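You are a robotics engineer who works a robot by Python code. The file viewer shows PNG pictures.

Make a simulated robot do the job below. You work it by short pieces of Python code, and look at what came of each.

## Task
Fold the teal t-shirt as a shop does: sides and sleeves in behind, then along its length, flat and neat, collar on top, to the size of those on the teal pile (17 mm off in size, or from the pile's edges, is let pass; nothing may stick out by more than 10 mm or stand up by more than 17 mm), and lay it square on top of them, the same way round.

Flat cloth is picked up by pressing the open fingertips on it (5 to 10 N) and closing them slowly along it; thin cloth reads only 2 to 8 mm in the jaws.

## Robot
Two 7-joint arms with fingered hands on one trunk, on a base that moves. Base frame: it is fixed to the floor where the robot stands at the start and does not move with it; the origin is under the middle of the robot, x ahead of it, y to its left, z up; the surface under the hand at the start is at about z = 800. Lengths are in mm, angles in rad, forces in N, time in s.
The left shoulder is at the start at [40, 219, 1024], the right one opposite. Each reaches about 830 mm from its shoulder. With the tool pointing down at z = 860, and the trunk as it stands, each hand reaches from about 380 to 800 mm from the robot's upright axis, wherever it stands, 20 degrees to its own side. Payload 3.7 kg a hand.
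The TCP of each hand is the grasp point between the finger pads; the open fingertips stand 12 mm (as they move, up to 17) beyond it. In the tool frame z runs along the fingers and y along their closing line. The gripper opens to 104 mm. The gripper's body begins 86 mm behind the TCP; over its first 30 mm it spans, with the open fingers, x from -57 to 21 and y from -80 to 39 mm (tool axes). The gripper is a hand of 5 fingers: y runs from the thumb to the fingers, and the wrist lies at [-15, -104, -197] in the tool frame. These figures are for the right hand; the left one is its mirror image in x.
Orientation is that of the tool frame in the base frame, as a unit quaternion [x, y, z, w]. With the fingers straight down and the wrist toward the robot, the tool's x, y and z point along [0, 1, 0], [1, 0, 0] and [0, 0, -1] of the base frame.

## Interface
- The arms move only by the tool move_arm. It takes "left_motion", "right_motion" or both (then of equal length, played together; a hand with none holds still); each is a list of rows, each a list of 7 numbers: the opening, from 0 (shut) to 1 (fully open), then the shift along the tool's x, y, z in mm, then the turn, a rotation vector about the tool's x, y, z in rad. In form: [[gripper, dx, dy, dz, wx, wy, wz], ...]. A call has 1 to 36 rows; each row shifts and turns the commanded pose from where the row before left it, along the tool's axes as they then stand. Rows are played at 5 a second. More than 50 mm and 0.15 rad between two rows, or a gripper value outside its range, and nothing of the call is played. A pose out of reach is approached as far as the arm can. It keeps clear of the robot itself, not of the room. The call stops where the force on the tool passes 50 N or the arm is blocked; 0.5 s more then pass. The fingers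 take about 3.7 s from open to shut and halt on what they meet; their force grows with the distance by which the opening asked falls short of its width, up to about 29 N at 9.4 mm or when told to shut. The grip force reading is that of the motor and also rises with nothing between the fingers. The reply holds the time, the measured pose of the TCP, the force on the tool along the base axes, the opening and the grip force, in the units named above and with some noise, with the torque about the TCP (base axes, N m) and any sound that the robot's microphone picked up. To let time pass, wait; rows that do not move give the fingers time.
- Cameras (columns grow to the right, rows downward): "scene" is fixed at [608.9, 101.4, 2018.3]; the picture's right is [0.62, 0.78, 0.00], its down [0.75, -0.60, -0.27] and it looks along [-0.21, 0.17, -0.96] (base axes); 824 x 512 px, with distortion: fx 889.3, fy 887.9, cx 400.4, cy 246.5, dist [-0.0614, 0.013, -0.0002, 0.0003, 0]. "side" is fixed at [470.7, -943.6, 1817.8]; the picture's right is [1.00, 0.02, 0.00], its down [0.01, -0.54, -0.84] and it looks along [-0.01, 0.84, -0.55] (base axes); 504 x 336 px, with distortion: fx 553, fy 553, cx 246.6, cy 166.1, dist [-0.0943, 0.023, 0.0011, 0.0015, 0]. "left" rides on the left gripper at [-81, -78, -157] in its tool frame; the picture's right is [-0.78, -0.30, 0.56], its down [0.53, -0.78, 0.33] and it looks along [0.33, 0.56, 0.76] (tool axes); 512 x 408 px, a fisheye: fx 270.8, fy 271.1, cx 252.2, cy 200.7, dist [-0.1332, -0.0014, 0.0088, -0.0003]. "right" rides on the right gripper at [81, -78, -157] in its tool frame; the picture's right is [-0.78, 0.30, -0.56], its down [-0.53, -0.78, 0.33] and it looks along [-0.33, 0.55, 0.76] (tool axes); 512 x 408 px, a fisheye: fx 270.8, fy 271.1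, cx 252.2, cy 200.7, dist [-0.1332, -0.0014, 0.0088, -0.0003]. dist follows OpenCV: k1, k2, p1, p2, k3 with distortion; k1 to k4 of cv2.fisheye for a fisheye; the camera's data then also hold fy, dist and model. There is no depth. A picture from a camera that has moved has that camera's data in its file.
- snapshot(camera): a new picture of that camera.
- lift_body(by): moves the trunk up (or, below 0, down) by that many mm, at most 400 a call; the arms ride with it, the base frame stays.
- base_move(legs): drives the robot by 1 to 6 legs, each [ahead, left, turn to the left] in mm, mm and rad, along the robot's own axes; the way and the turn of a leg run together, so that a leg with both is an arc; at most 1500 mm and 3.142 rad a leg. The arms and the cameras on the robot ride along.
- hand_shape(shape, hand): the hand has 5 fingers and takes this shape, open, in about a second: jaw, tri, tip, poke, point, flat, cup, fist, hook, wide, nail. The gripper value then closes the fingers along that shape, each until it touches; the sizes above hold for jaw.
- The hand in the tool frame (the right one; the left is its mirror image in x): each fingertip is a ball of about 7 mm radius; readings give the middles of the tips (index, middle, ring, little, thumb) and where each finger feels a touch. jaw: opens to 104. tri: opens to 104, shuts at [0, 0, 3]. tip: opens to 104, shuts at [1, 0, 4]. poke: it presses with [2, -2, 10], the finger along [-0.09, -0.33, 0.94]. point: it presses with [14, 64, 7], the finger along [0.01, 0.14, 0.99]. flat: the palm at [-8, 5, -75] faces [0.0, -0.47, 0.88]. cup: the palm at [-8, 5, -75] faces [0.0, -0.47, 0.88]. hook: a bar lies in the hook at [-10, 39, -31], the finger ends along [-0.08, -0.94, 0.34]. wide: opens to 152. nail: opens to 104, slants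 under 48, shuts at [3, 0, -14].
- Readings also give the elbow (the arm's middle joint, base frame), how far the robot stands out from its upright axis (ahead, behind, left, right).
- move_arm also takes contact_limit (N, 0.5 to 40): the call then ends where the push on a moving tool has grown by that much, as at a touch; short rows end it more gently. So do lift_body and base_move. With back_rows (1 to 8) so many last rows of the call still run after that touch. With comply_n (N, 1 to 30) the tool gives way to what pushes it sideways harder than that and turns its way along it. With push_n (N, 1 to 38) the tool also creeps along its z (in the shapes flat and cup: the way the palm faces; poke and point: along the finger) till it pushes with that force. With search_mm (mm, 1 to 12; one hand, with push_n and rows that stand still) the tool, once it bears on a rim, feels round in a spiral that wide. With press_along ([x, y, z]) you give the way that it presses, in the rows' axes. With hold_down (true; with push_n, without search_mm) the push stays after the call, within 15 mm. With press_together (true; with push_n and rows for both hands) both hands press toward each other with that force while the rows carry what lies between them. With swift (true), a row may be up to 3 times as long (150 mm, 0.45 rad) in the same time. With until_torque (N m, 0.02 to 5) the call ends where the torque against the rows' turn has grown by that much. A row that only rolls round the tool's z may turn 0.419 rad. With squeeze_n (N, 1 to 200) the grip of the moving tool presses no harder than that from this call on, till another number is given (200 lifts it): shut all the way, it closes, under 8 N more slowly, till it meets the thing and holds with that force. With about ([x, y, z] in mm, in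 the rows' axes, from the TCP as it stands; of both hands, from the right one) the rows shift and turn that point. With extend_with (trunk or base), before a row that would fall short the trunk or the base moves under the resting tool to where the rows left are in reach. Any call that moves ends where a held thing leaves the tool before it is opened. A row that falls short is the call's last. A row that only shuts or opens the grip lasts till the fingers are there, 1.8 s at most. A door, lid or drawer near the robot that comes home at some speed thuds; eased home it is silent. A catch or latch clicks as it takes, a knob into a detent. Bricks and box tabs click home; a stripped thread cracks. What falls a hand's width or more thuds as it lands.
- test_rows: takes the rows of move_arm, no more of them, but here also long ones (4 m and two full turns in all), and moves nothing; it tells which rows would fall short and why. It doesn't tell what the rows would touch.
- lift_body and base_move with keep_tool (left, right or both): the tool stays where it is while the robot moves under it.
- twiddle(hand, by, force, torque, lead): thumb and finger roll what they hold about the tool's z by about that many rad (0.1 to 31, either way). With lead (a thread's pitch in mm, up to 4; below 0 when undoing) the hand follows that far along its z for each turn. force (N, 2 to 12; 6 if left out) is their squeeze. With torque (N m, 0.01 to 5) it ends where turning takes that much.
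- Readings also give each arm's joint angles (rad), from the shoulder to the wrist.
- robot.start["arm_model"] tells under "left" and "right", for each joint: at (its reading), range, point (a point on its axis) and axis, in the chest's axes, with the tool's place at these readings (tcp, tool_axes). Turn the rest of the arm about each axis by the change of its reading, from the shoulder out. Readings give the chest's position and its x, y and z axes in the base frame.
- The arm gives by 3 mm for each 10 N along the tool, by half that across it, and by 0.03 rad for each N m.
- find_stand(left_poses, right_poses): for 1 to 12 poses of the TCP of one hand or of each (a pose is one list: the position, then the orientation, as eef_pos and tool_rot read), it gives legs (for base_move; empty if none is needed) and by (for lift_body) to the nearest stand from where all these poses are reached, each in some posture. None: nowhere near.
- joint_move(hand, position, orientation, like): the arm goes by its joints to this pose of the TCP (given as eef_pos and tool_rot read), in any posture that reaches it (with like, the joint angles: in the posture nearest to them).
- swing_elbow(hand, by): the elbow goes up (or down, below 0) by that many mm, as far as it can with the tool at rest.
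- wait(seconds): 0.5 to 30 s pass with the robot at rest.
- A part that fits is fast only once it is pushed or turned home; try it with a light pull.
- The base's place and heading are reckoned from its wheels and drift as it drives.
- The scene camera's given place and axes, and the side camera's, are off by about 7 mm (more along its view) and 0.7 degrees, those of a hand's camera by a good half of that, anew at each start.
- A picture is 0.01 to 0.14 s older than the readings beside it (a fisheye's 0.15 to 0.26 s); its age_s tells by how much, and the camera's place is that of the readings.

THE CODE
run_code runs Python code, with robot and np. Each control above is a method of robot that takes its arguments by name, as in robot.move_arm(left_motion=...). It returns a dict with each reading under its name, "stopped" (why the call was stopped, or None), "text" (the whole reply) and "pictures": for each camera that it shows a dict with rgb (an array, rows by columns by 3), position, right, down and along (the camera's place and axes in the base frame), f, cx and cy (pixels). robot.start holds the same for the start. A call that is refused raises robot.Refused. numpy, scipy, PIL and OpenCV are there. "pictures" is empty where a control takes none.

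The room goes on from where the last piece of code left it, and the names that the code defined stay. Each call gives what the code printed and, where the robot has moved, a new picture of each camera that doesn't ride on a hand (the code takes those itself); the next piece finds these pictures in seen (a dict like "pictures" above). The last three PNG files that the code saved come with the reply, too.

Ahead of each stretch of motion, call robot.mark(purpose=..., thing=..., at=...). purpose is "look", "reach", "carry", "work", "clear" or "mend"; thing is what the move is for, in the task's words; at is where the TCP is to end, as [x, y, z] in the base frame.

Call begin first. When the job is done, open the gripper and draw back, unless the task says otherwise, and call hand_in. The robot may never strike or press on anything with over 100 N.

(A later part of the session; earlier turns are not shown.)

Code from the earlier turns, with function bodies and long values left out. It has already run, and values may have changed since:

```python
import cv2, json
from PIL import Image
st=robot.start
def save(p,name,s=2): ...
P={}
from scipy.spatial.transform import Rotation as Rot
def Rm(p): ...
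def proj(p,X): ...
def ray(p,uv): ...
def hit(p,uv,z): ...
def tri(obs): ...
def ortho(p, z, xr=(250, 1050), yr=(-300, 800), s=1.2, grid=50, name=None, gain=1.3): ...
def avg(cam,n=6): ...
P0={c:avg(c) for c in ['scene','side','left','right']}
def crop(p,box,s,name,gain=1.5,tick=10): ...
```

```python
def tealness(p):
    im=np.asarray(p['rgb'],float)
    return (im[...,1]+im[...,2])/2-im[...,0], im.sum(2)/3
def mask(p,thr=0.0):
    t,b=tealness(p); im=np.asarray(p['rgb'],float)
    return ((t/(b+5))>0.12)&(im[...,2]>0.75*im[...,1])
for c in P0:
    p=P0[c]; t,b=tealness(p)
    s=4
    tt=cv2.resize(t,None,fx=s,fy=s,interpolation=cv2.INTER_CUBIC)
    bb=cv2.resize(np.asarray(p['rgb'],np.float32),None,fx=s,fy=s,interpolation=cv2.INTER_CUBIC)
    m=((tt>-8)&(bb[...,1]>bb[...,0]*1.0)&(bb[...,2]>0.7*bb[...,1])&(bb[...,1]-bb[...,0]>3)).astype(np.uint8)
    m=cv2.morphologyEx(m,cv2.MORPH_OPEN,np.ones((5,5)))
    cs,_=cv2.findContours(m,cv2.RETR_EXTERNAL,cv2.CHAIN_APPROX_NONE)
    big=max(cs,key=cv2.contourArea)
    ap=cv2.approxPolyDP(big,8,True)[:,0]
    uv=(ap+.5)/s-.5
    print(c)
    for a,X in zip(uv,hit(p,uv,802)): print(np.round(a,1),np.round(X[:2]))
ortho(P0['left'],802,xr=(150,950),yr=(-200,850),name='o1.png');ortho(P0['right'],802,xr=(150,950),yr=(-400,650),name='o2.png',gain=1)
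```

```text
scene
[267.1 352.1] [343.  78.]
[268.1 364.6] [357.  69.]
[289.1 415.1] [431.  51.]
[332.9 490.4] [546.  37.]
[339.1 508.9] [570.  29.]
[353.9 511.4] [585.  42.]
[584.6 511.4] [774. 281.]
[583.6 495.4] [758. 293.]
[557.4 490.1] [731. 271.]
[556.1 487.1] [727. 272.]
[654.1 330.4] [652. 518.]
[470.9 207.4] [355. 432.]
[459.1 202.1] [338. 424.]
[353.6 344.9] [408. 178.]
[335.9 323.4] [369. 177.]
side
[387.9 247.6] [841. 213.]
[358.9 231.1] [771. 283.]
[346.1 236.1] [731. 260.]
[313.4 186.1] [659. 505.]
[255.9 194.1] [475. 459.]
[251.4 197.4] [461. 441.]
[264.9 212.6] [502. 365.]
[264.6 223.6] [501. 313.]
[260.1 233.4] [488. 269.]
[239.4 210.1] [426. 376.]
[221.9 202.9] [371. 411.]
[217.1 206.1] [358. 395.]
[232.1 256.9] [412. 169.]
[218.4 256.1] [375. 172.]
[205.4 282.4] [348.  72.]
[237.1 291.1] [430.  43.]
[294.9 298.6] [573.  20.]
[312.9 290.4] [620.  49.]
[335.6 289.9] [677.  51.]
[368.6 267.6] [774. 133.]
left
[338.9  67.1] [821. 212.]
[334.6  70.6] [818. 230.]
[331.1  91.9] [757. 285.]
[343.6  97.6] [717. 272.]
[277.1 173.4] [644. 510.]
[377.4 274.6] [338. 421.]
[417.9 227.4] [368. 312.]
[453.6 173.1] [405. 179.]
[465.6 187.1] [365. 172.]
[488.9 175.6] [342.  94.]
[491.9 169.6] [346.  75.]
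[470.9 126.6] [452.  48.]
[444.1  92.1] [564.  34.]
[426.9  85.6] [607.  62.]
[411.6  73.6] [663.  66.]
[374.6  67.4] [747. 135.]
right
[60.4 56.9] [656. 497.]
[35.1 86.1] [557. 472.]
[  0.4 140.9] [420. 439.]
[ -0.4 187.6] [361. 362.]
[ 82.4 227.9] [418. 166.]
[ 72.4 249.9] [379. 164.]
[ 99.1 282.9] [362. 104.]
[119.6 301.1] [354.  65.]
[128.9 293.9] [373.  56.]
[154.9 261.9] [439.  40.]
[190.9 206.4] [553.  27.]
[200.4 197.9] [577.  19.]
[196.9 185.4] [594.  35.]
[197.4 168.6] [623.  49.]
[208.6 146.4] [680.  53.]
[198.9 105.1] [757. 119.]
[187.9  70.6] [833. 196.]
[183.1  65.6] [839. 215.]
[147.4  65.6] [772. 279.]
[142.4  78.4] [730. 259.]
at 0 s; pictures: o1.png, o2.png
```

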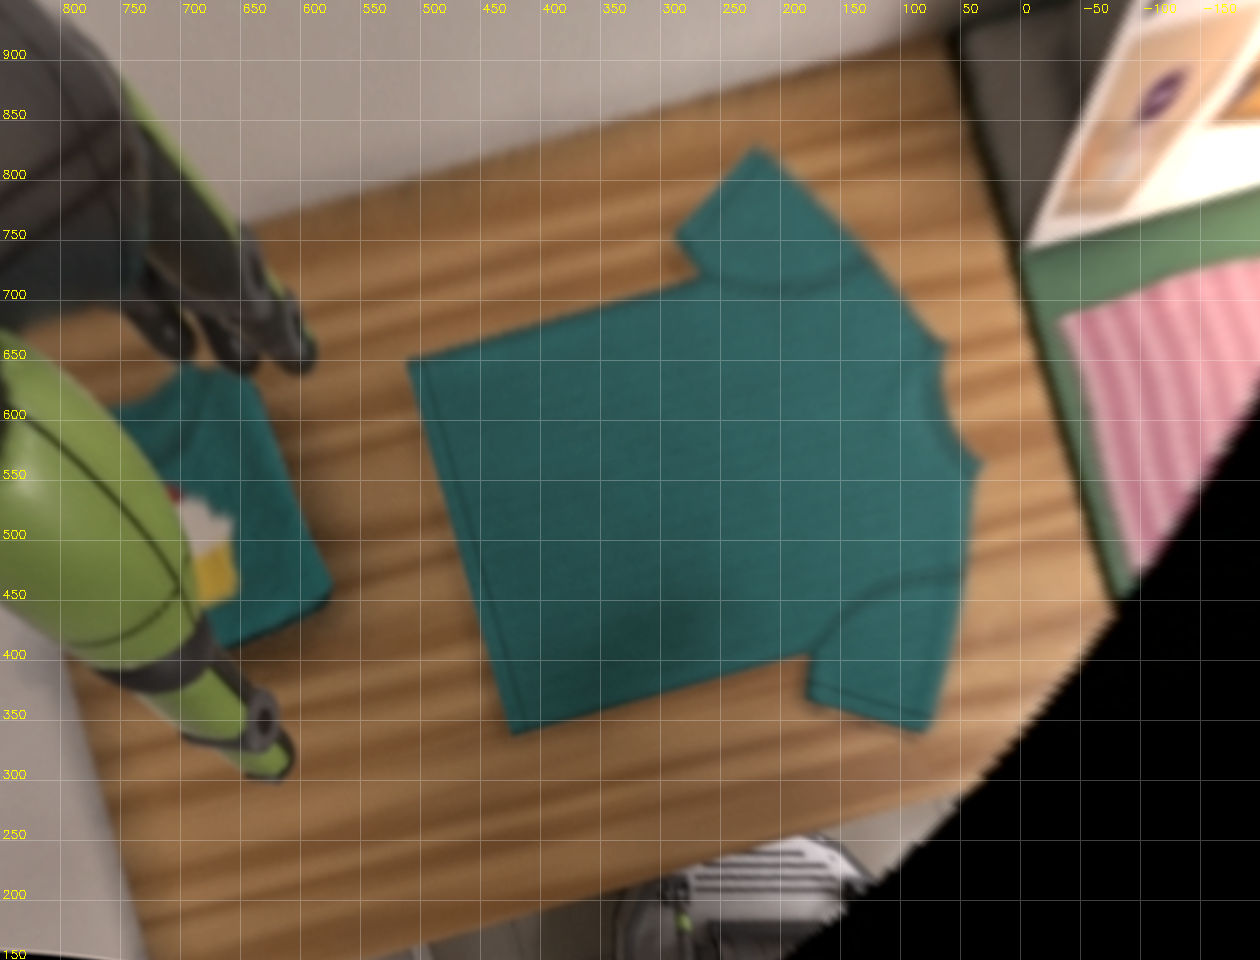

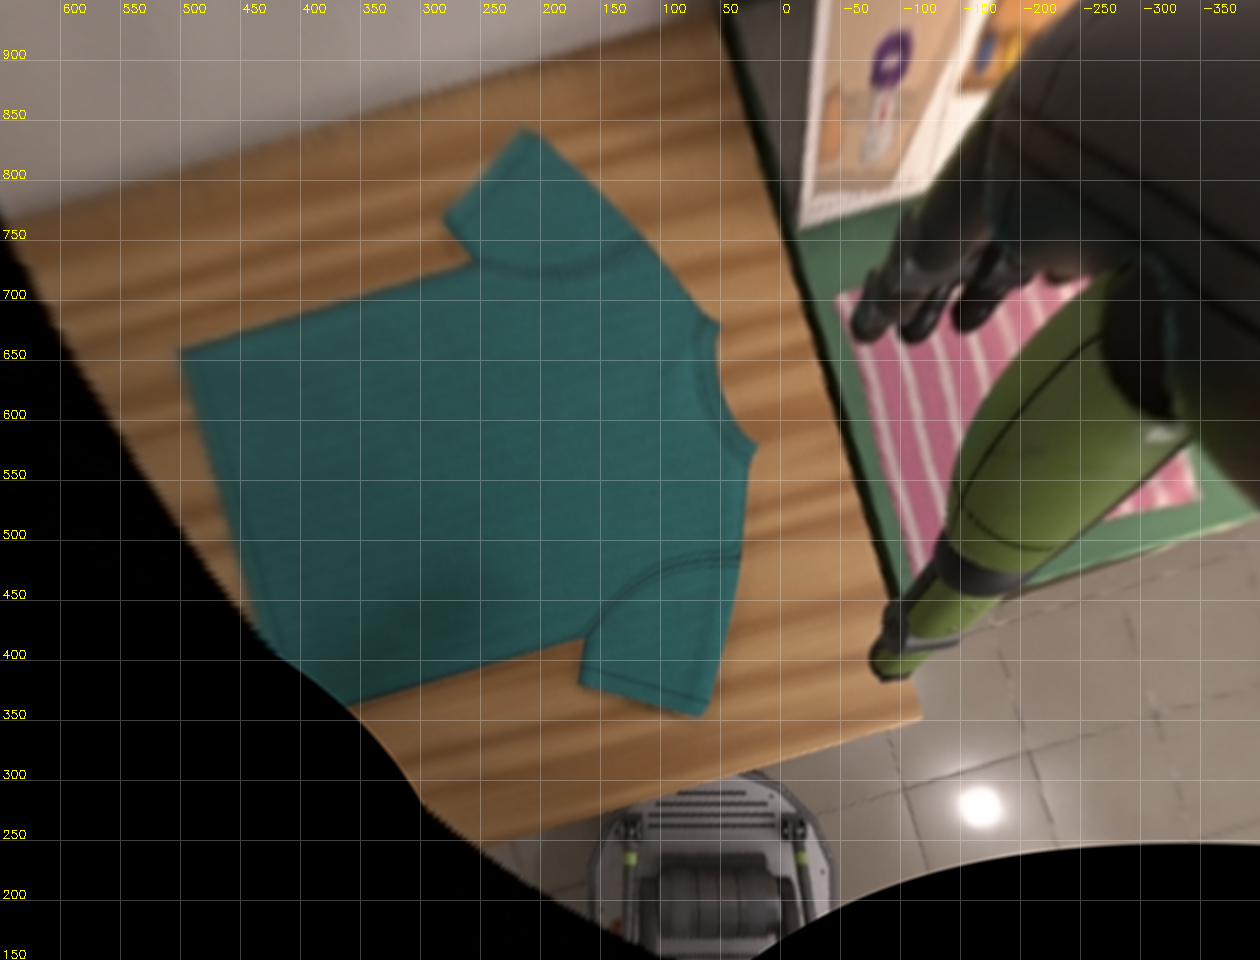

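```python
from scipy.optimize import least_squares
obs={'hemN':{'scene':(459.5,201.8),'left':(377.4,275.2)},
'hemF':{'scene':(654.8,330.5),'side':(313.8,185.9),'left':(276.7,173.0),'right':(60.2,56.4)},
'pitN':{'scene':(353.6,345.3),'side':(232.3,257),'left':(453.6,173.1),'right':(82.4,227.9)},
'slNlow':{'scene':(338.5,322.5),'side':(218.4,256.1),'left':(465.6,187.3),'right':(71.5,248.5)},
'slNtip':{'scene':(267,352.5),'side':(205.4,282.6),'left':(492.5,173),'right':(119.6,301.5)},
'neckN':{'scene':(339.1,508.9),'side':(294.9,298.8),'left':(444.1,92.1),'right':(200.6,197.9)},
'neckF':{'side':(335.6,290.2),'left':(411.6,73.6),'right':(208.8,146.4)},
'slFtip':{'side':(388.3,247.8),'left':(336,67.5),'right':(184.5,65.3)},
'slFlow':{'scene':(584,494.5),'side':(358.9,231),'left':(331,92.5),'right':(147,65.4)},
'pitF':{'scene':(556.3,489),'side':(346.1,236.1),'left':(343.6,97.6),'right':(142.4,78.4)},
'cherry':{'scene':(686,178),'side':(271.3,148),'left':(224.5,255.3)},
'tabC':{'scene':(156,437),'right':(222.5,350)}}
def corr(p,c):
    q=dict(p); R=Rot.from_rotvec(Rm(p).T@c[3:]).as_matrix()
    q['position']=np.array(p['position'])+Rm(p).T@c[:3]
    for k in('right','down','along'): q[k]=R@np.array(p[k])
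    return q
cams=['scene','side','left','right']; names=list(obs)
sig={'scene':[5,5,8,.008,.008,.008],'side':[5,5,8,.008,.008,.008],'left':[4,4,4,.006,.006,.006],'right':[4,4,4,.006,.006,.006]}
def res(x):
    r=[]; C={c:corr(P0[c],x[6*i:6*i+6]) for i,c in enumerate(cams)}
    for i,c in enumerate(cams): r+=list(x[6*i:6*i+6]/sig[c])
    zt=x[24]; r.append((zt-802)/10)
    for j,n in enumerate(names):
        X=x[25+3*j:28+3*j]
        if n!='cherry': r.append((X[2]-zt)/1.)
        for c,uv in obs[n].items(): r+=list((proj(C[c],X)[0]-uv)/0.7)
    return np.array(r)
x0=np.r_[np.zeros(24),802,np.concatenate([hit(P0[list(obs[n])[0]],list(obs[n].values())[0],802)[0] for n in names])]
sol=least_squares(res,x0,loss='soft_l1',x_scale='jac'); x=sol.x
CC={c:x[6*i:6*i+6] for i,c in enumerate(cams)}
print({c:np.round(v,4) for c,v in CC.items()},x[24],np.sqrt(np.mean(sol.fun**2)))
F={n:x[25+3*j:28+3*j] for j,n in enumerate(names)}
for n in F: print(n,np.round(F[n],1))
S0=corr(P0['scene'],CC['scene'])
for uv in [(587,196),(635,98),(757,153),(708,256),(760,181),(735,240),(738,213),(707,263)]:
    print(uv,np.round(hit(S0,uv,F['cherry'][2])[0],1))
ortho(S0,F['cherry'][2],xr=(330,700),yr=(520,850),s=3,grid=25,name='o1.png',gain=1.8)
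```

```text
{'scene': array([ 0.4756,  0.8436,  0.676 , -0.007 , -0.0023,  0.0032]), 'side': array([ 1.1900e+00,  1.7788e+00, -1.8600e-02, -1.0000e-03, -1.7000e-03,
       -4.7000e-03]), 'left': array([-5.2540e-01, -4.3799e+00, -7.3280e-01,  2.5000e-03, -6.0000e-04,
       -5.5000e-03]), 'right': array([-3.1857e+00,  1.5634e+00, -3.6146e+00, -4.1000e-03, -3.3000e-03,
        3.6000e-03])} 796.5759539702481 0.8235449781900583
hemN [343.3 417.7 796.5]
hemF [658.8 510.4 796.2]
pitN [413.3 170.4 796.4]
slNlow [375.  171.9 796.9]
slNtip [347.2  69.6 796.8]
neckN [574.6  21.  796.5]
neckF [678.6  54.4 796.2]
slFtip [842.7 215.6 796.8]
slFlow [766.5 284.1 798.1]
pitF [732.9 264.1 796. ]
cherry [524.8 681.2 835.2]
tabC [ 346.  -117.4  796.5]
(587, 196) [456.9 553.1 835.2]
(635, 98) [388.2 708.7 835.2]
(757, 153) [560.8 788.8 835.2]
(708, 256) [627.1 626.6 835.2]
(760, 181) [593.9 762.  835.2]
(735, 240) [634.2 672.4 835.2]
(738, 213) [608.4 703.5 835.2]
(707, 263) [633.5 618.5 835.2]
at 0 s; pictures: o1.png
```

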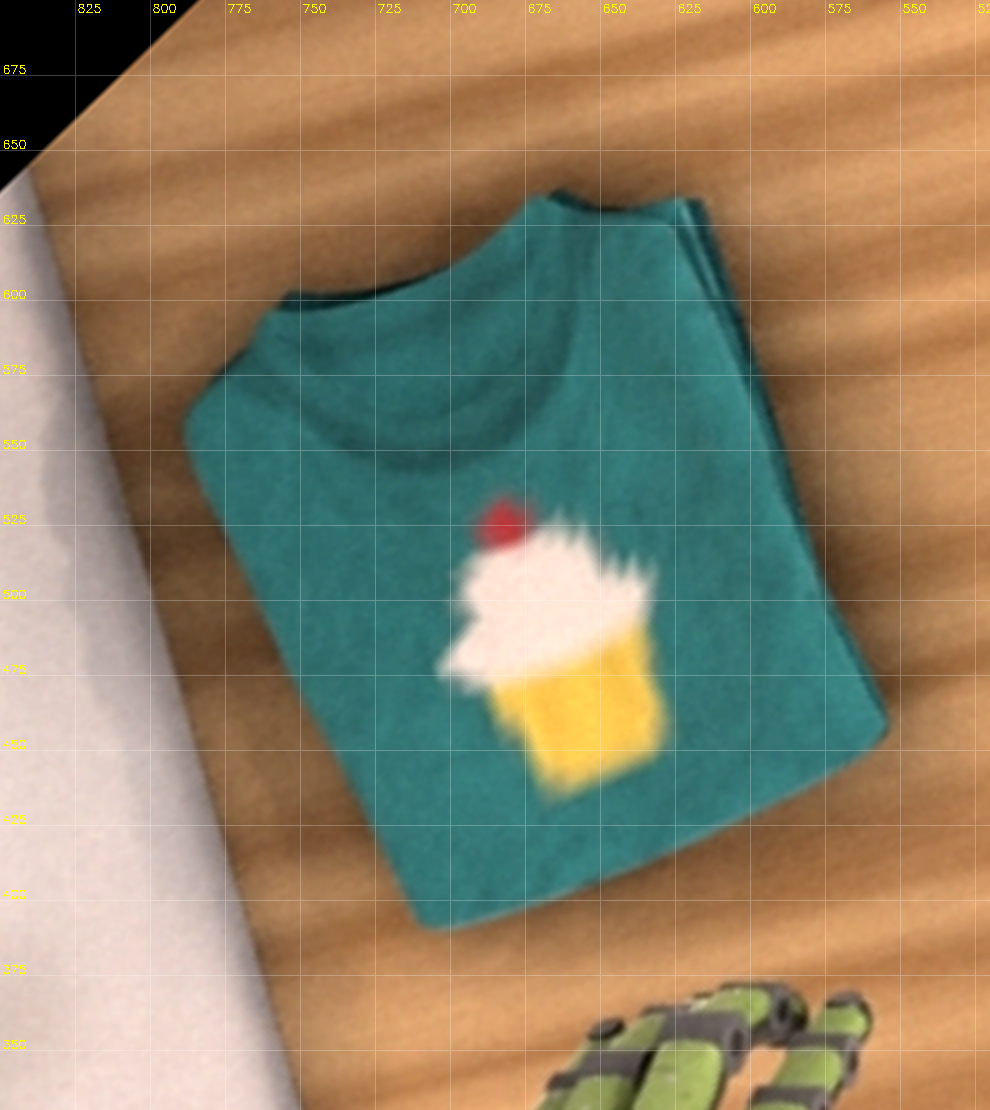

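```python
TH=np.radians(16.38); cT,sT=np.cos(TH),np.sin(TH)
def W(v,u,z): return np.array([v*cT-u*sT,v*sT+u*cT,z],float)
def T(X):
    X=np.asarray(X,float); return np.stack([X[...,0]*cT+X[...,1]*sT,-X[...,0]*sT+X[...,1]*cT,X[...,2]],-1)
for n in F: print(n,np.round(T(F[n]),1))
R0=Rot.from_matrix(np.array([[0,1,0],[1,0,0],[0,0,-1.]]).T)
def ORI(yaw=0,pitch=0,roll=0):
    # yaw from table v axis (deg, +left), pitch + = fingers point away from the wrist side, roll about hand heading
    return Rot.from_euler('z',TH+np.radians(yaw))*Rot.from_euler('y',-np.radians(pitch))*Rot.from_euler('x',np.radians(roll))*R0
last=robot.start
def pose(h,r=None):
    r=r or last
    return np.array(r[h+'_eef_pos'],float),Rot.from_quat(r[h+'_tool_rot'])
def rows_from(p0,Ra,seq):
    rows=[];p=np.array(p0,float);R=Ra
    for (q,Q,g) in seq:
        d=R.inv().apply(np.array(q)-p); w=(R.inv()*Q).as_rotvec()
        rows.append([float(np.clip(g,0,1)),*map(float,d),*map(float,w)]); p=np.array(q,float);R=Q
    return rows
def show(r):
    for h in('left','right'):
        p,R=pose(h,r)
        print(h,'vuz',np.round(T(p),1),'F',r[h+'_wrist_force'],'open',r[h+'_opening'],'grip',r[h+'_grip_force'],'elbow',np.round(T(r[h+'_elbow'])),'q',r[h+'_joint angles'])
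    print('t',r['t'],'stopped',r['stopped'],'base',r['robot x, y, heading'],'chest',r['chest position'])
def test(L=None,Rr=None):
    kw={}
    if L: kw['left_motion']=rows_from(*pose('left'),L)
    if Rr: kw['right_motion']=rows_from(*pose('right'),Rr)
    r=robot.test_rows(**kw); print(r['text'])
ZT=796.5
test([(W(470,285,840),ORI(),.3),(W(470,285,808),ORI(),.3),(W(525,285,850),ORI(0,-10),0),(W(570,285,815),ORI(0,-30),0)],
     [(W(385,-12,840),ORI(),.3),(W(385,-12,808),ORI(),.3),(W(525,-12,930),ORI(0,-10),0),(W(660,-12,815),ORI(0,-30),0)])
def orthoT(p,z,vr=(300,930),ur=(-220,660),s=1.5,grid=50,name=None,gain=1.5,pts=()):
    H=int((vr[1]-vr[0])*s); Wd=int((ur[1]-ur[0])*s)
    vs=vr[1]-(np.arange(H)+.5)/s; us=ur[1]-(np.arange(Wd)+.5)/s
    VV,UU=np.meshgrid(vs,us,indexing='ij')
    X=np.stack([VV*cT-UU*sT,VV*sT+UU*cT,np.full(VV.shape,z)],-1).reshape(-1,3)
    uv=proj(p,X).astype(np.float32)
    im=cv2.remap(np.asarray(p['rgb']).astype(np.uint8),uv[:,0].reshape(H,Wd),uv[:,1].reshape(H,Wd),cv2.INTER_CUBIC)
    im=np.clip(im.astype(float)*gain,0,255).astype(np.uint8)
    if grid:
        ov=im.copy()
        for x in range(int(np.ceil(vr[0]/grid)*grid),int(vr[1]),grid):
            r=int((vr[1]-x)*s); cv2.line(ov,(0,r),(Wd,r),(255,255,255),1)
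        for y in range(int(np.ceil(ur[0]/grid)*grid),int(ur[1]),grid):
            c=int((ur[1]-y)*s); cv2.line(ov,(c,0),(c,H),(255,255,255),1)
        im=cv2.addWeighted(im,0.8,ov,0.2,0)
        for x in range(int(np.ceil(vr[0]/grid)*grid),int(vr[1]),grid): cv2.putText(im,str(x),(2,int((vr[1]-x)*s)+4),0,0.4,(255,255,0),1)
        for y in range(int(np.ceil(ur[0]/grid)*grid),int(ur[1]),grid): cv2.putText(im,str(y),(int((ur[1]-y)*s)-10,12),0,0.4,(255,255,0),1)
    for q in pts: cv2.circle(im,(int((ur[1]-q[1])*s),int((vr[1]-q[0])*s)),3,(255,0,0),-1)
    if name: Image.fromarray(im).save(name)
    return im
orthoT(S0,ZT,name='o1.png'); orthoT(corr(P0['right'],CC['right']),ZT,name='o2.png',gain=1.2)
```

```text
hemN [447.1 303.9 796.5]
hemF [776.  303.9 796.2]
pitN [444.6  46.9 796.4]
slNlow [408.3  59.2 796.9]
slNtip [352.8 -31.2 796.8]
neckN [ 557.2 -141.9  796.5]
neckF [ 666.4 -139.2  796.2]
slFtip [869.3 -30.8 796.8]
slFlow [815.5  56.4 798.1]
pitF [777.6  46.7 796. ]
cherry [695.6 505.6 835.2]
tabC [ 298.9 -210.2  796.5]
right hand would fall short: row 4 (row 4: joint 2 at its end (1 is at the shoulder); short by 101.0 mm and 0.192 rad; no clear posture reaches the last pose from here; it does with the base 200.0 mm ahead and 0.0 to the left; with extend_with the robot looks for a place from which the rows are in reach)
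left fingertips at the last pose, as now bent (base frame): [[514.0, 442.0, 785.0], [510.0, 458.0, 783.0], [508.0, 475.0, 786.0], [510.0, 491.0, 804.0], [416.0, 419.0, 844.0]]
right fingertips at the last pose, as now bent (base frame): [[681.0, 193.0, 785.0], [686.0, 177.0, 783.0], [693.0, 162.0, 787.0], [705.0, 149.0, 804.0], [586.0, 159.0, 844.0]]
at 0 s; pictures: scene, side, o1.png, o2.png
```

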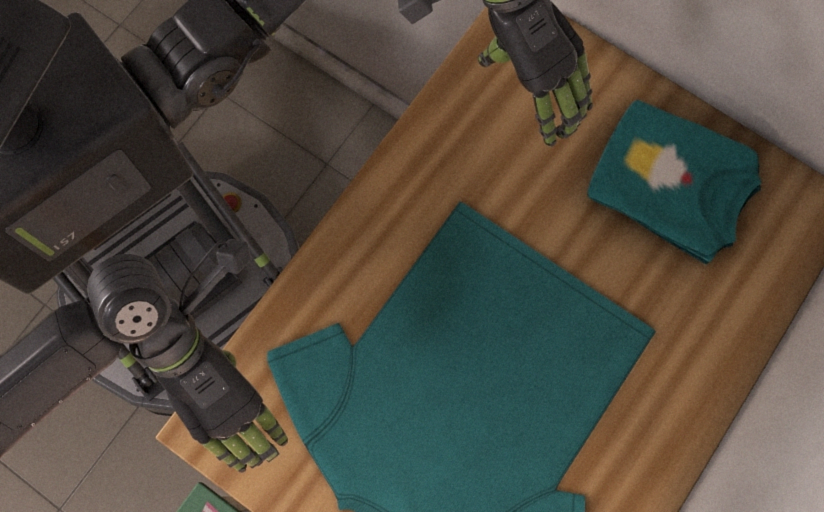

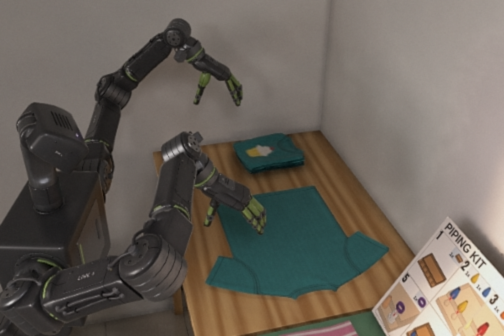

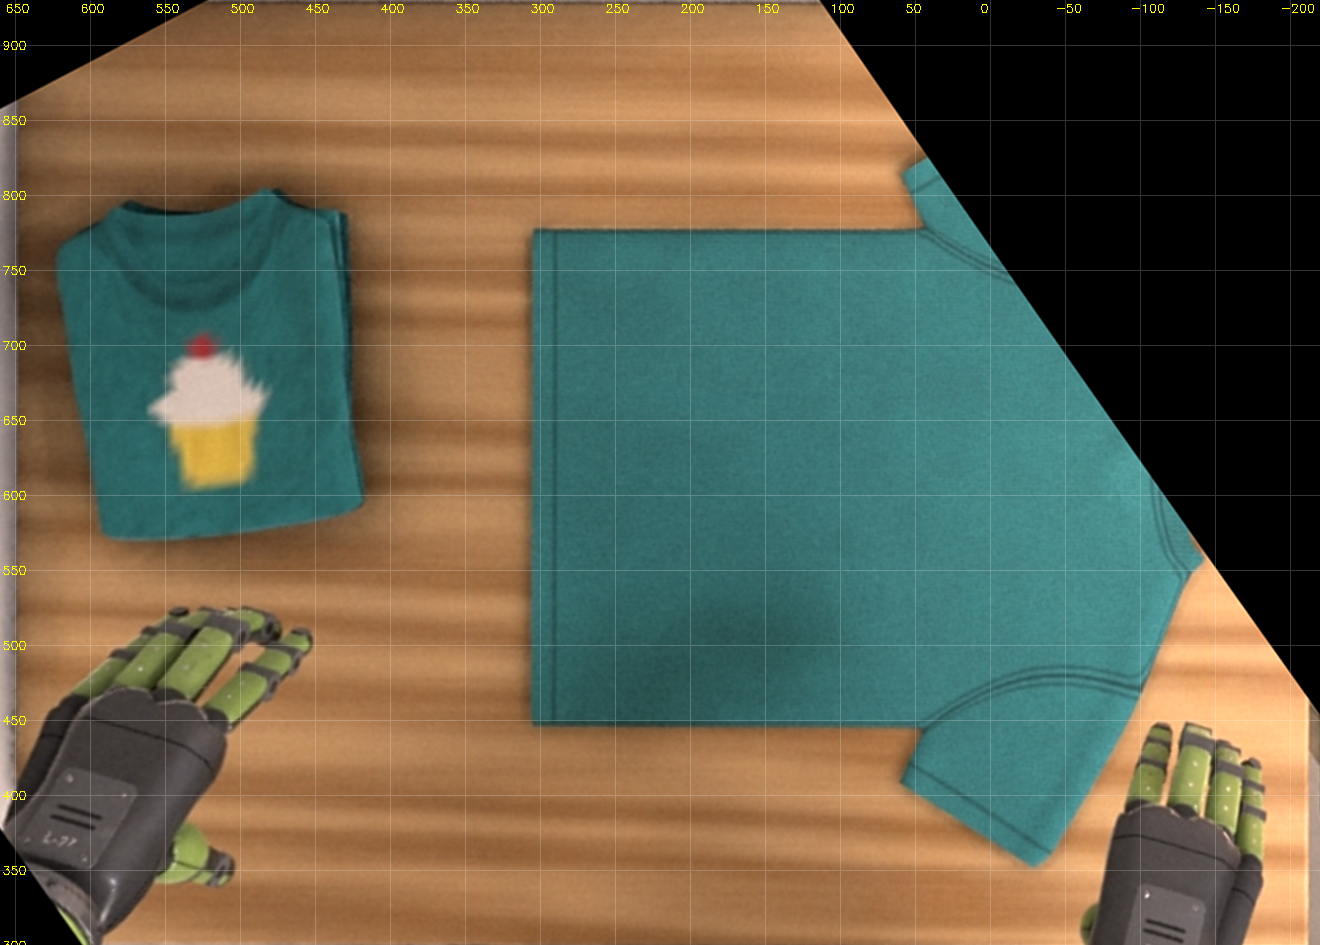

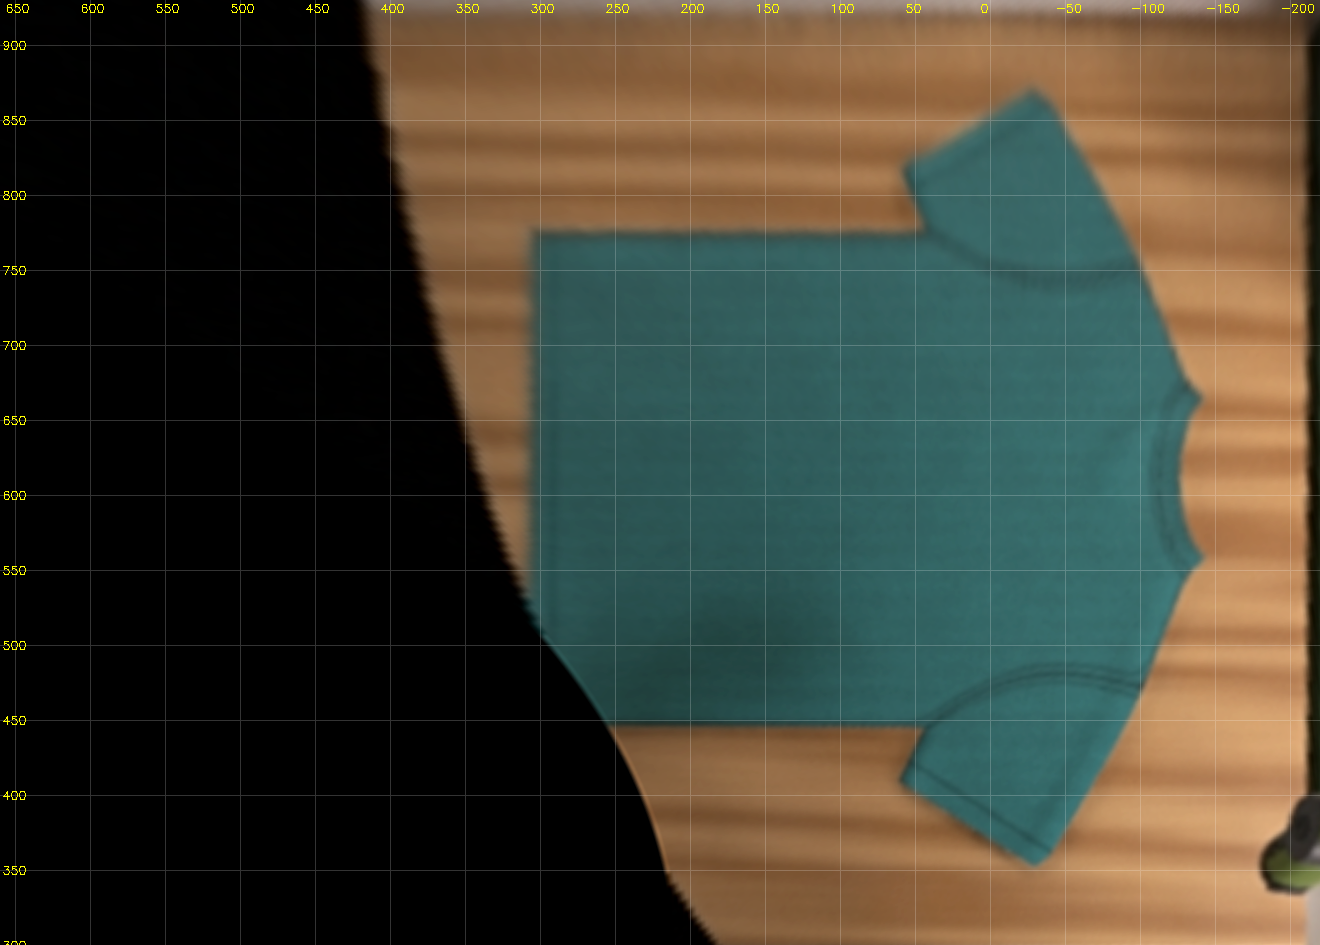

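```python
AM=robot.start['arm_model']
def rodr(a,t):
    K=np.array([[0,-a[2],a[1]],[a[2],0,-a[0]],[-a[1],a[0],0]]); return np.eye(3)+np.sin(t)*K+(1-np.cos(t))*K@K
def fk(h,q):
    m=AM[h]; R=np.eye(3); t=np.zeros(3); pts=[];axs=[]
    for i in range(7):
        a=np.array(m['axis'][i]); a/=np.linalg.norm(a); p=np.array(m['point'][i])
        pts.append(R@p+t); axs.append(R@a)
        Ri=rodr(a,q[i]-m['at'][i]); t=R@(p-Ri@p)+t; R=R@Ri
    return R@np.array(m['tcp'])+t, R@np.array(m['tool_axes']).T, np.array(pts), np.array(axs)
def ik(h,p,R,stand,q0,iters=120):
    # stand = (v0,u0,heading deg rel table, chest z)
    o=W(stand[0],stand[1],stand[3]); C=Rot.from_euler('z',TH+np.radians(stand[2]))
    pc=C.inv().apply(p-o); Rc=(C.inv()*R).as_matrix()
    lo,hi=np.array(AM[h]['range']).T; lo=lo+.04; hi=hi-.04; q=np.array(q0,float)
    for it in range(iters):
        x,Rx,pts,axs=fk(h,q)
        e=np.r_[(pc-x)/300,Rot.from_matrix(Rc@Rx.T).as_rotvec()]
        if np.linalg.norm(e)<1e-3: break
        J=np.r_[np.cross(axs,x-pts).T/300,axs.T]
        act=np.ones(7,bool)
        for _ in range(3):
            Ja=J*act; dq=Ja.T@np.linalg.solve(Ja@Ja.T+0.002*np.eye(6),e)
            bad=((q>=hi-1e-6)&(dq>0))|((q<=lo+1e-6)&(dq<0))
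            if not bad.any(): break
            act&=~bad
        q=np.clip(q+dq*min(1,0.25/np.abs(dq).max()),lo,hi)
    return q,np.linalg.norm(e[:3])*300,np.linalg.norm(e[3:]),T(C.apply(pts[3])+o),T(C.apply(pts[5])+o)
def chk(h,seq,stand,q0=None,verbose=True):
    q=np.array(q0 if q0 is not None else last[h+'_joint angles']); worst=0
    for s in seq:
        q,ep,er,el,wr=ik(h,s[0],s[1],stand,q); worst=max(worst,ep+300*er)
        if verbose: print(h,np.round(T(s[0])),'err',round(ep,1),round(er,3),'elb',np.round(el),'q',np.round(q,2))
    return worst
nearL=[(W(470,285,840),ORI()),(W(470,285,808),ORI()),(W(525,285,850),ORI(0,-10)),(W(570,285,815),ORI(0,-20))]
nearR=[(W(385,-12,840),ORI()),(W(385,-12,808),ORI()),(W(525,-12,930),ORI(0,-5)),(W(660,-12,815),ORI(0,-15))]
farL=[(W(750,285,840),ORI()),(W(750,285,808),ORI()),(W(700,285,850),ORI(0,15)),(W(655,285,815),ORI(0,35))]
farR=[(W(838,-12,840),ORI()),(W(838,-12,808),ORI()),(W(700,-12,930),ORI(0,15)),(W(565,-12,815),ORI(0,35))]
for stand in [(0,0,-16.4,1023),(60,60,0,1023),(90,90,0,1023),(110,120,0,1023),(110,120,0,1100)]:
    print(stand,[round(chk(h,s,stand,verbose=False)) for h,s in(('left',nearL),('right',nearR),('left',farL),('right',farR))])
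stand=(100,110,0,1023)
chk('left',nearL+farL,stand);chk('right',nearR+farR,stand)
def PL(s): return [[*map(float,a[0]),*map(float,a[1].as_quat())] for a in s]
for a,b in((nearL,nearR),(farL,farR),(nearL+farL,nearR+farR)):
    print(robot.find_stand(left_poses=PL(a),right_poses=PL(b))['text'])
```

```text
(0, 0, -16.4, 1023) [0, 70, 19, 204]
(60, 60, 0, 1023) [0, 15, 76, 43]
(90, 90, 0, 1023) [3, 63, 64, 427]
(110, 120, 0, 1023) [22, 101, 66, 29]
(110, 120, 0, 1100) [15, 91, 107, 63]
left [470. 285. 840.] err 7.4 0.017 elb [ 306.  539. 1193.] q [-0.71  2.37  0.68  2.47  1.06 -1.01  1.78]
left [470. 285. 808.] err 7.5 0.016 elb [ 328.  542. 1163.] q [-0.87  2.35  0.7   2.47  0.9  -1.06  1.85]
left [525. 285. 850.] err 0.0 0.0 elb [ 321.  523. 1197.] q [-0.75  2.43  0.72  2.17  1.44 -0.91  1.39]
left [570. 285. 815.] err 0.2 0.001 elb [ 366.  499. 1166.] q [-0.96  2.53  0.78  1.84  1.69 -0.92  1.08]
left [750. 285. 840.] err 36.3 0.063 elb [ 385.  497. 1132.] q [-1.11  2.53  0.91  1.52  1.39 -0.74  1.05]
left [750. 285. 808.] err 46.0 0.073 elb [ 385.  498. 1131.] q [-1.11  2.53  0.83  1.56  1.33 -0.66  1.13]
left [700. 285. 850.] err 0.0 0.0 elb [ 378.  501. 1143.] q [-1.06  2.52  0.83  1.81  0.82 -0.8   1.63]
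left [655. 285. 815.] err 4.5 0.009 elb [ 385.  501. 1127.] q [-1.11  2.53  0.59  2.12  0.05 -1.17  2.3 ]
right [385. -12. 840.] err 48.6 0.118 elb [ 410. -273. 1063.] q [ 1.72  0.6  -1.57  2.47 -1.93  1.75 -1.3 ]
right [385. -12. 808.] err 50.3 0.116 elb [ 415. -270. 1026.] q [ 1.59  0.59 -1.64  2.47 -2.11  1.76 -1.29]
right [525. -12. 930.] err 0.1 0.001 elb [ 380. -310. 1083.] q [ 1.8   0.74 -1.42  2.14 -1.82  1.64 -1.77]
right [660. -12. 815.] err 0.0 0.0 elb [ 424. -253. 1025.] q [ 1.58  0.53 -1.55  1.48 -1.89  1.38 -2.16]
right [838. -12. 840.] err 0.0 0.0 elb [ 457. -125. 1026.] q [ 1.57  0.1  -1.49  0.51 -1.92  1.03 -2.66]
right [838. -12. 808.] err 0.1 0.0 elb [ 457. -124. 1010.] q [ 1.52  0.1  -1.51  0.51 -1.94  0.98 -2.64]
right [700. -12. 930.] err 0.1 0.0 elb [ 404. -281. 1067.] q [ 1.73  0.63 -1.56  1.75 -2.26  1.28 -1.92]
right [565. -12. 815.] err 9.6 0.043 elb [ 418. -185. 1157.] q [ 2.07  0.27 -2.53  2.37 -2.82  1.56 -0.62]
legs: [[75.0, 0.0, 0.0], [0.0, 0.0, 0.524]]
by: 0.0
legs: [[150.0, 150.0, 0.0], [0.0, 0.0, 0.524]]
by: 100.0
legs: None
by: None
at 0 s; pictures: scene, side
```

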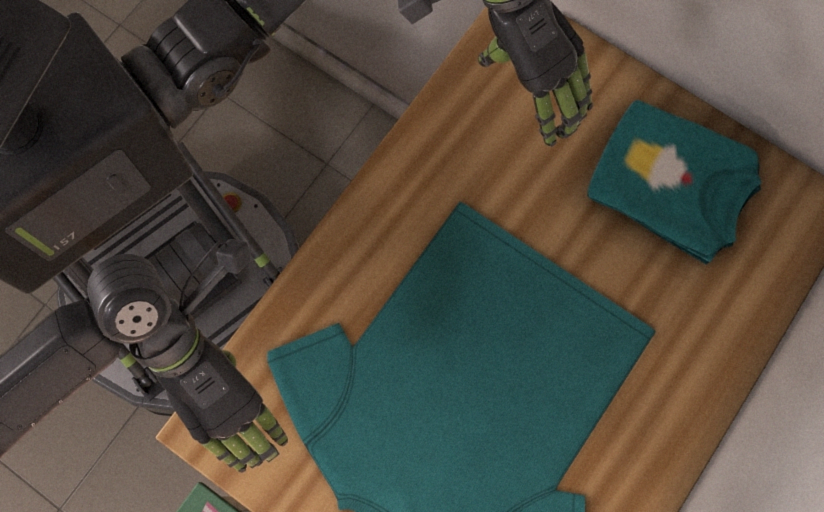

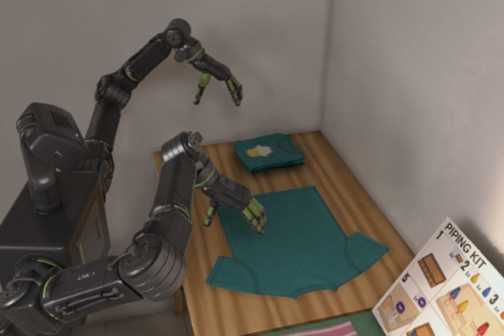

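```python
def best(h,seq,stand,seeds):
    out=[]
    for s in seeds:
        q=np.array(s); worst=0; mx=-1e9
        for a in seq:
            q,ep,er,el,wr=ik(h,a[0],a[1],stand,q,iters=60); worst=max(worst,ep+300*er); mx=max(mx,el[1])
        out.append((round(worst),round(mx)))
    return out
seedR=[last['right_joint angles']]
seedL=[last['left_joint angles'],[1.9,0.6,-1.5,1.8,1.7,-1.6,1.6]]
nearL=[(W(470,285,840),ORI()),(W(470,285,808),ORI()),(W(525,285,850),ORI(0,-10)),(W(570,285,815),ORI(0,-20)),(W(620,285,815),ORI(0,-10))]
nearR=[(W(385,-12,840),ORI()),(W(385,-12,808),ORI()),(W(525,-12,930),ORI(0,-5)),(W(650,-12,815),ORI(0,-15)),(W(700,-12,815),ORI(0,-10))]
for v0 in (0,30,60):
  for u0 in (0,50):
    for hd in (-16.4,0,12):
        stand=(v0,u0,hd,1023)
        print(stand,best('left',nearL,stand,seedL),best('right',nearR,stand,seedR))
for v0 in (100,130):
  for u0 in (60,120):
    for hd in (0,12):
        stand=(v0,u0,hd,1023)
        print('far',stand,best('left',farL,stand,seedL),best('right',farR,stand,seedR))
```

```text
(0, 0, -16.4, 1023) [(0, 463), (0, 509)] [(92, -180)]
(0, 0, 0, 1023) [(6, 476), (0, 510)] [(14, -138)]
(0, 0, 12, 1023) [(117, 442), (0, 497)] [(0, -210)]
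(0, 50, -16.4, 1023) [(0, 542), (0, 546)] [(72, -130)]
(0, 50, 0, 1023) [(28, 496), (0, 541)] [(0, -122)]
(0, 50, 12, 1023) [(140, 488), (0, 527)] [(3, -205)]
(30, 0, -16.4, 1023) [(0, 457), (0, 513)] [(61, -180)]
(30, 0, 0, 1023) [(0, 490), (0, 518)] [(0, -186)]
(30, 0, 12, 1023) [(86, 457), (0, 508)] [(0, -239)]
(30, 50, -16.4, 1023) [(0, 529), (0, 553)] [(39, -130)]
(30, 50, 0, 1023) [(0, 508), (0, 550)] [(0, -188)]
(30, 50, 12, 1023) [(111, 488), (0, 537)] [(31, -233)]
(60, 0, -16.4, 1023) [(9, 441), (9, 514)] [(30, -180)]
(60, 0, 0, 1023) [(0, 502), (0, 525)] [(0, -226)]
(60, 0, 12, 1023) [(55, 471), (0, 516)] [(14, -245)]
(60, 50, -16.4, 1023) [(29, 508), (29, 556)] [(7, -130)]
(60, 50, 0, 1023) [(0, 520), (0, 558)] [(8, -221)]
(60, 50, 12, 1023) [(82, 491), (0, 547)] [(57, -247)]
far (100, 60, 0, 1023) [(38, 494), (0, 544)] [(0, -116)]
far (100, 60, 12, 1023) [(149, 501), (0, 530)] [(0, -195)]
far (100, 120, 0, 1023) [(75, 511), (0, 566)] [(30, -123)]
far (100, 120, 12, 1023) [(185, 559), (0, 554)] [(49, -185)]
far (130, 60, 0, 1023) [(9, 508), (0, 552)] [(0, -184)]
far (130, 60, 12, 1023) [(120, 501), (0, 541)] [(21, -191)]
far (130, 120, 0, 1023) [(49, 518), (0, 573)] [(27, -172)]
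far (130, 120, 12, 1023) [(159, 560), (0, 563)] [(67, -157)]
at 0 s; pictures: none, as the robot has not moved
```

```python
from scipy.interpolate import CubicSpline, PchipInterpolator
from scipy.spatial.transform import Slerp
def base_to(v0,u0,hd,**kw):
    global last
    bx,by,bh=last['robot x, y, heading']; tgt=W(v0,u0,0); dh=TH+np.radians(hd)-bh
    d=np.array([tgt[0]-bx,tgt[1]-by]); 
    # arc leg: way is run while turning
    a=bh+dh/2; k=1 if abs(dh)<1e-6 else (dh/2)/np.sin(dh/2)
    leg=[float(k*(d[0]*np.cos(a)+d[1]*np.sin(a))),float(k*(-d[0]*np.sin(a)+d[1]*np.cos(a))),float(dh)]
    last=robot.base_move(legs=[leg],**kw); return last
def ease(n): 
    t=np.arange(1,n+1)/n; return t*t*(3-2*t)
def path(h,pts,n,g,R=None,g0=None,s=None):
    # smooth path from the present pose through pts (world), to orientation R and opening g
    p0,Ra=pose(h); P=np.array([p0]+list(pts)); d=np.r_[0,np.cumsum(np.linalg.norm(np.diff(P,axis=0),axis=1)+1e-6)]; d/=d[-1]
    f=CubicSpline(d,P,bc_type='natural') if len(P)>2 else (lambda t: P[0]+np.outer(t,P[1]-P[0]))
    s=ease(n) if s is None else s
    Q=f(s); sl=Slerp([0,1],Rot.concatenate([Ra,R if R is not None else Ra]))
    return [(Q[i],sl(min(1,s[i])),g) for i in range(len(s))]
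def go(L=None,Rr=None,**kw):
    global last
    if L: kw['left_motion']=rows_from(*pose('left'),L)
    if Rr: kw['right_motion']=rows_from(*pose('right'),Rr)
    last=robot.move_arm(**kw); show(last); return last
robot.mark(purpose='reach',thing='near side of the teal t-shirt',at=list(map(float,W(473,280,830))))
base_to(30,20,0); show(last); print(last['stands out'])
b=last['robot x, y, heading']; bt=T([b[0],b[1],0]); stand=(bt[0],bt[1],np.degrees(b[2]-TH),last['chest position'][2]); print(stand)
for sd in ([1.9,0.6,-1.5,1.8,1.7,-1.6,1.6],[1.6,0.8,-1.2,1.8,1.8,-1.6,0.8],[1.5,0.6,-1.2,1.8,1.8,-1.6,1.2]):
    print(ik('left',W(465,285,920),ORI(),stand,sd))
```

```text
left vuz [ 393.3  484.1 1116.9] F [-0.3, 0.0, 0.1] open 103.6 grip 0.2 elbow [  80.  541. 1117.] q [0.106, 1.827, 0.665, 1.621, 1.803, -1.676, 0.208]
right vuz [ 457.1   36.3 1037.1] F [0.3, 0.2, -0.1] open 103.6 grip 0.1 elbow [ 333. -268. 1185.] q [2.11, 0.267, -1.452, 1.766, -1.653, 1.682, -1.66]
t 1.8 stopped None base [23.8, 27.1, 0.273] chest [22.9, 28.4, 1022.7]
[500.0, 420.0, 590.0, 330.0]
(np.float64(30.476395037019728), np.float64(19.288321480821484), np.float64(-0.7382521929285236), 1022.7)
(array([ 1.87219967,  1.25868938, -1.55632929,  2.21455169,  1.29192649,
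       -1.39110583,  0.99291933]), np.float64(0.04210850257521069), np.float64(0.00032202189509172044), array([ 187.6570971 ,  529.89967623, 1059.32874618]), array([ 360.52244106,  299.93184229, 1117.25728718]))
(array([ 1.59935376,  1.24384848, -1.24586735,  2.21437332,  1.25725315,
       -1.48010073,  0.96523301]), np.float64(0.0015453945533575122), np.float64(4.7914382723002235e-06), array([ 196.14006541,  528.41948353, 1034.29238493]), array([ 360.57004153,  299.93624866, 1117.24770453]))
(array([ 1.55090202,  1.23806956, -1.18999978,  2.21439646,  1.25027375,
       -1.49741829,  0.9596479 ]), np.float64(0.05103460255617555), np.float64(0.00017432737122077181), array([ 197.82344554,  527.83672168, 1029.51019599]), array([ 360.55234482,  299.93480431, 1117.27933034]))
at 2 s; pictures: scene, side
```

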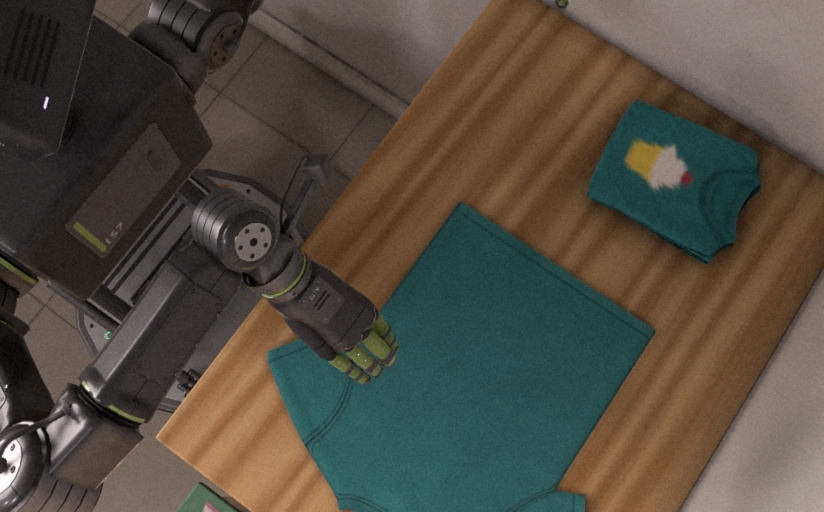

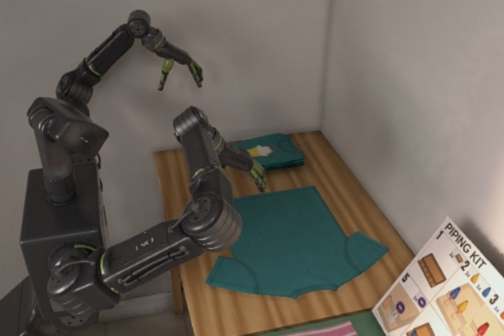

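```python
def cur_stand():
    b=last['robot x, y, heading']; c=last['chest position']; bt=T([c[0],c[1],0]); return (bt[0],bt[1],np.degrees(b[2]-TH),c[2])
def armpts(h,q,stand):
    o=W(stand[0],stand[1],stand[3]); C=Rot.from_euler('z',TH+np.radians(stand[2])); x,Rx,pts,_=fk(h,q)
    return T(C.apply(np.r_[pts[[3,5]],[x]])+o)
stand=cur_stand()
qg=ik('left',W(465,285,940),ORI(),stand,[1.6,1.24,-1.25,2.21,1.26,-1.48,0.97])[0]
qa=np.array(last['left_joint angles']); mx=0
for s in np.linspace(0,1,6):
    A=armpts('left',qa+(qg-qa)*s,stand); print(np.round(A).tolist()); mx=max(mx,A[:,1].max())
if mx<575:
    robot.mark(purpose='reach',thing='near hem corner and near sleeve of the teal t-shirt',at=list(map(float,W(473,280,832))))
    last=robot.joint_move(hand='left',position=list(map(float,W(465,285,940))),orientation=list(map(float,ORI().as_quat())),like=list(map(float,qg))); show(last)
    g=0.30
    go(path('left',[W(473,280,832)],14,g,ORI()),path('right',[W(392,-15,900),W(390,-18,832)],14,g,ORI()))
    print(last['text'])
    PL_=avg('left',3);PR_=avg('right',3); save(PL_,'l.png');save(PR_,'r.png')
```

```text
[[82.0, 541.0, 1118.0], [292.0, 497.0, 1318.0], [395.0, 480.0, 1120.0]]
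[[74.0, 551.0, 1076.0], [299.0, 509.0, 1261.0], [397.0, 491.0, 1060.0]]
[[90.0, 554.0, 1039.0], [321.0, 490.0, 1208.0], [415.0, 466.0, 1007.0]]
[[122.0, 551.0, 1018.0], [348.0, 442.0, 1171.0], [440.0, 413.0, 969.0]]
[[164.0, 542.0, 1017.0], [364.0, 373.0, 1150.0], [459.0, 346.0, 949.0]]
[[202.0, 527.0, 1041.0], [361.0, 300.0, 1137.0], [465.0, 285.0, 940.0]]
left vuz [464.4 285.1 939.6] F [0.0, -0.2, 0.4] open 103.6 grip 0.1 elbow [ 205.  526. 1035.] q [1.6, 1.203, -1.166, 2.187, 1.295, -1.557, 0.955]
right vuz [ 457.4   35.7 1036.9] F [0.5, -0.3, 0.0] open 103.6 grip 0.0 elbow [ 332. -268. 1187.] q [2.115, 0.267, -1.457, 1.765, -1.648, 1.677, -1.66]
t 5.9 stopped None base [23.9, 27.1, 0.273] chest [23.6, 27.7, 1022.7]
left vuz [473.9 280.3 832.5] F [-0.1, -0.2, 0.3] open 30.1 grip 0.1 elbow [ 194.  530. 1001.] q [1.344, 1.234, -1.285, 2.239, 1.005, -1.326, 1.038]
right vuz [389.5 -19.1 833.4] F [0.3, -0.1, -0.1] open 30.4 grip 0.2 elbow [ 357. -314. 1090.] q [1.806, 0.415, -1.747, 2.351, -2.077, 1.597, -1.182]
t 9.7 stopped None base [23.9, 27.1, 0.273] chest [23.5, 27.4, 1022.7]
t: 9.7
left_eef_pos: [375.6, 402.6, 832.5]
left_tool_rot: [0.601, 0.8, 0.001, 0.001]
left_wrist_force: [-0.1, -0.2, 0.3]
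left_ft_torque: [0.02, 0.01, 0.02]
left_opening: 30.1
left_grip_force: 0.1
left_shape: jaw
left_fingertips: [[-6.2, 21.5, 4.3], [10.9, 22.1, 4.3], [27.1, 22.9, 0.2], [41.7, 25.1, -11.8], [-0.3, -23.6, 2.8]]
left_joint angles: [1.344, 1.234, -1.285, 2.239, 1.005, -1.326, 1.038]
left_elbow: [36.9, 562.9, 1001.0]
right_eef_pos: [379.1, 91.5, 833.4]
right_tool_rot: [0.601, 0.799, 0.001, -0.001]
right_wrist_force: [0.3, -0.1, -0.1]
right_ft_torque: [0.0, 0.04, 0.02]
right_opening: 30.4
right_grip_force: 0.2
right_shape: jaw
right_fingertips: [[6.5, 22.2, 4.0], [-11.7, 22.8, 4.1], [-26.9, 22.9, 0.4], [-42.1, 25.2, -12.1], [-0.1, -23.8, 3.6]]
right_joint angles: [1.806, 0.415, -1.747, 2.351, -2.077, 1.597, -1.182]
right_elbow: [431.0, -200.1, 1090.0]
left joints allow a turn about the tool's z of: [3.84, -1.92]
right joints allow a turn about the tool's z of: [5.061, -1.222]
trunk travel left (down, up): [-261.0, 211.0]
robot x, y, heading: [23.9, 27.1, 0.273]
stands out: [500.0, 420.0, 580.0, 390.0]
chest position: [23.5, 27.4, 1022.7]
chest axes: [[0.9617, 0.2742, -0.001], [-0.2742, 0.9617, -0.0012], [0.0007, 0.0015, 1.0]]
at 10 s; pictures: scene, side, l.png, r.png
```

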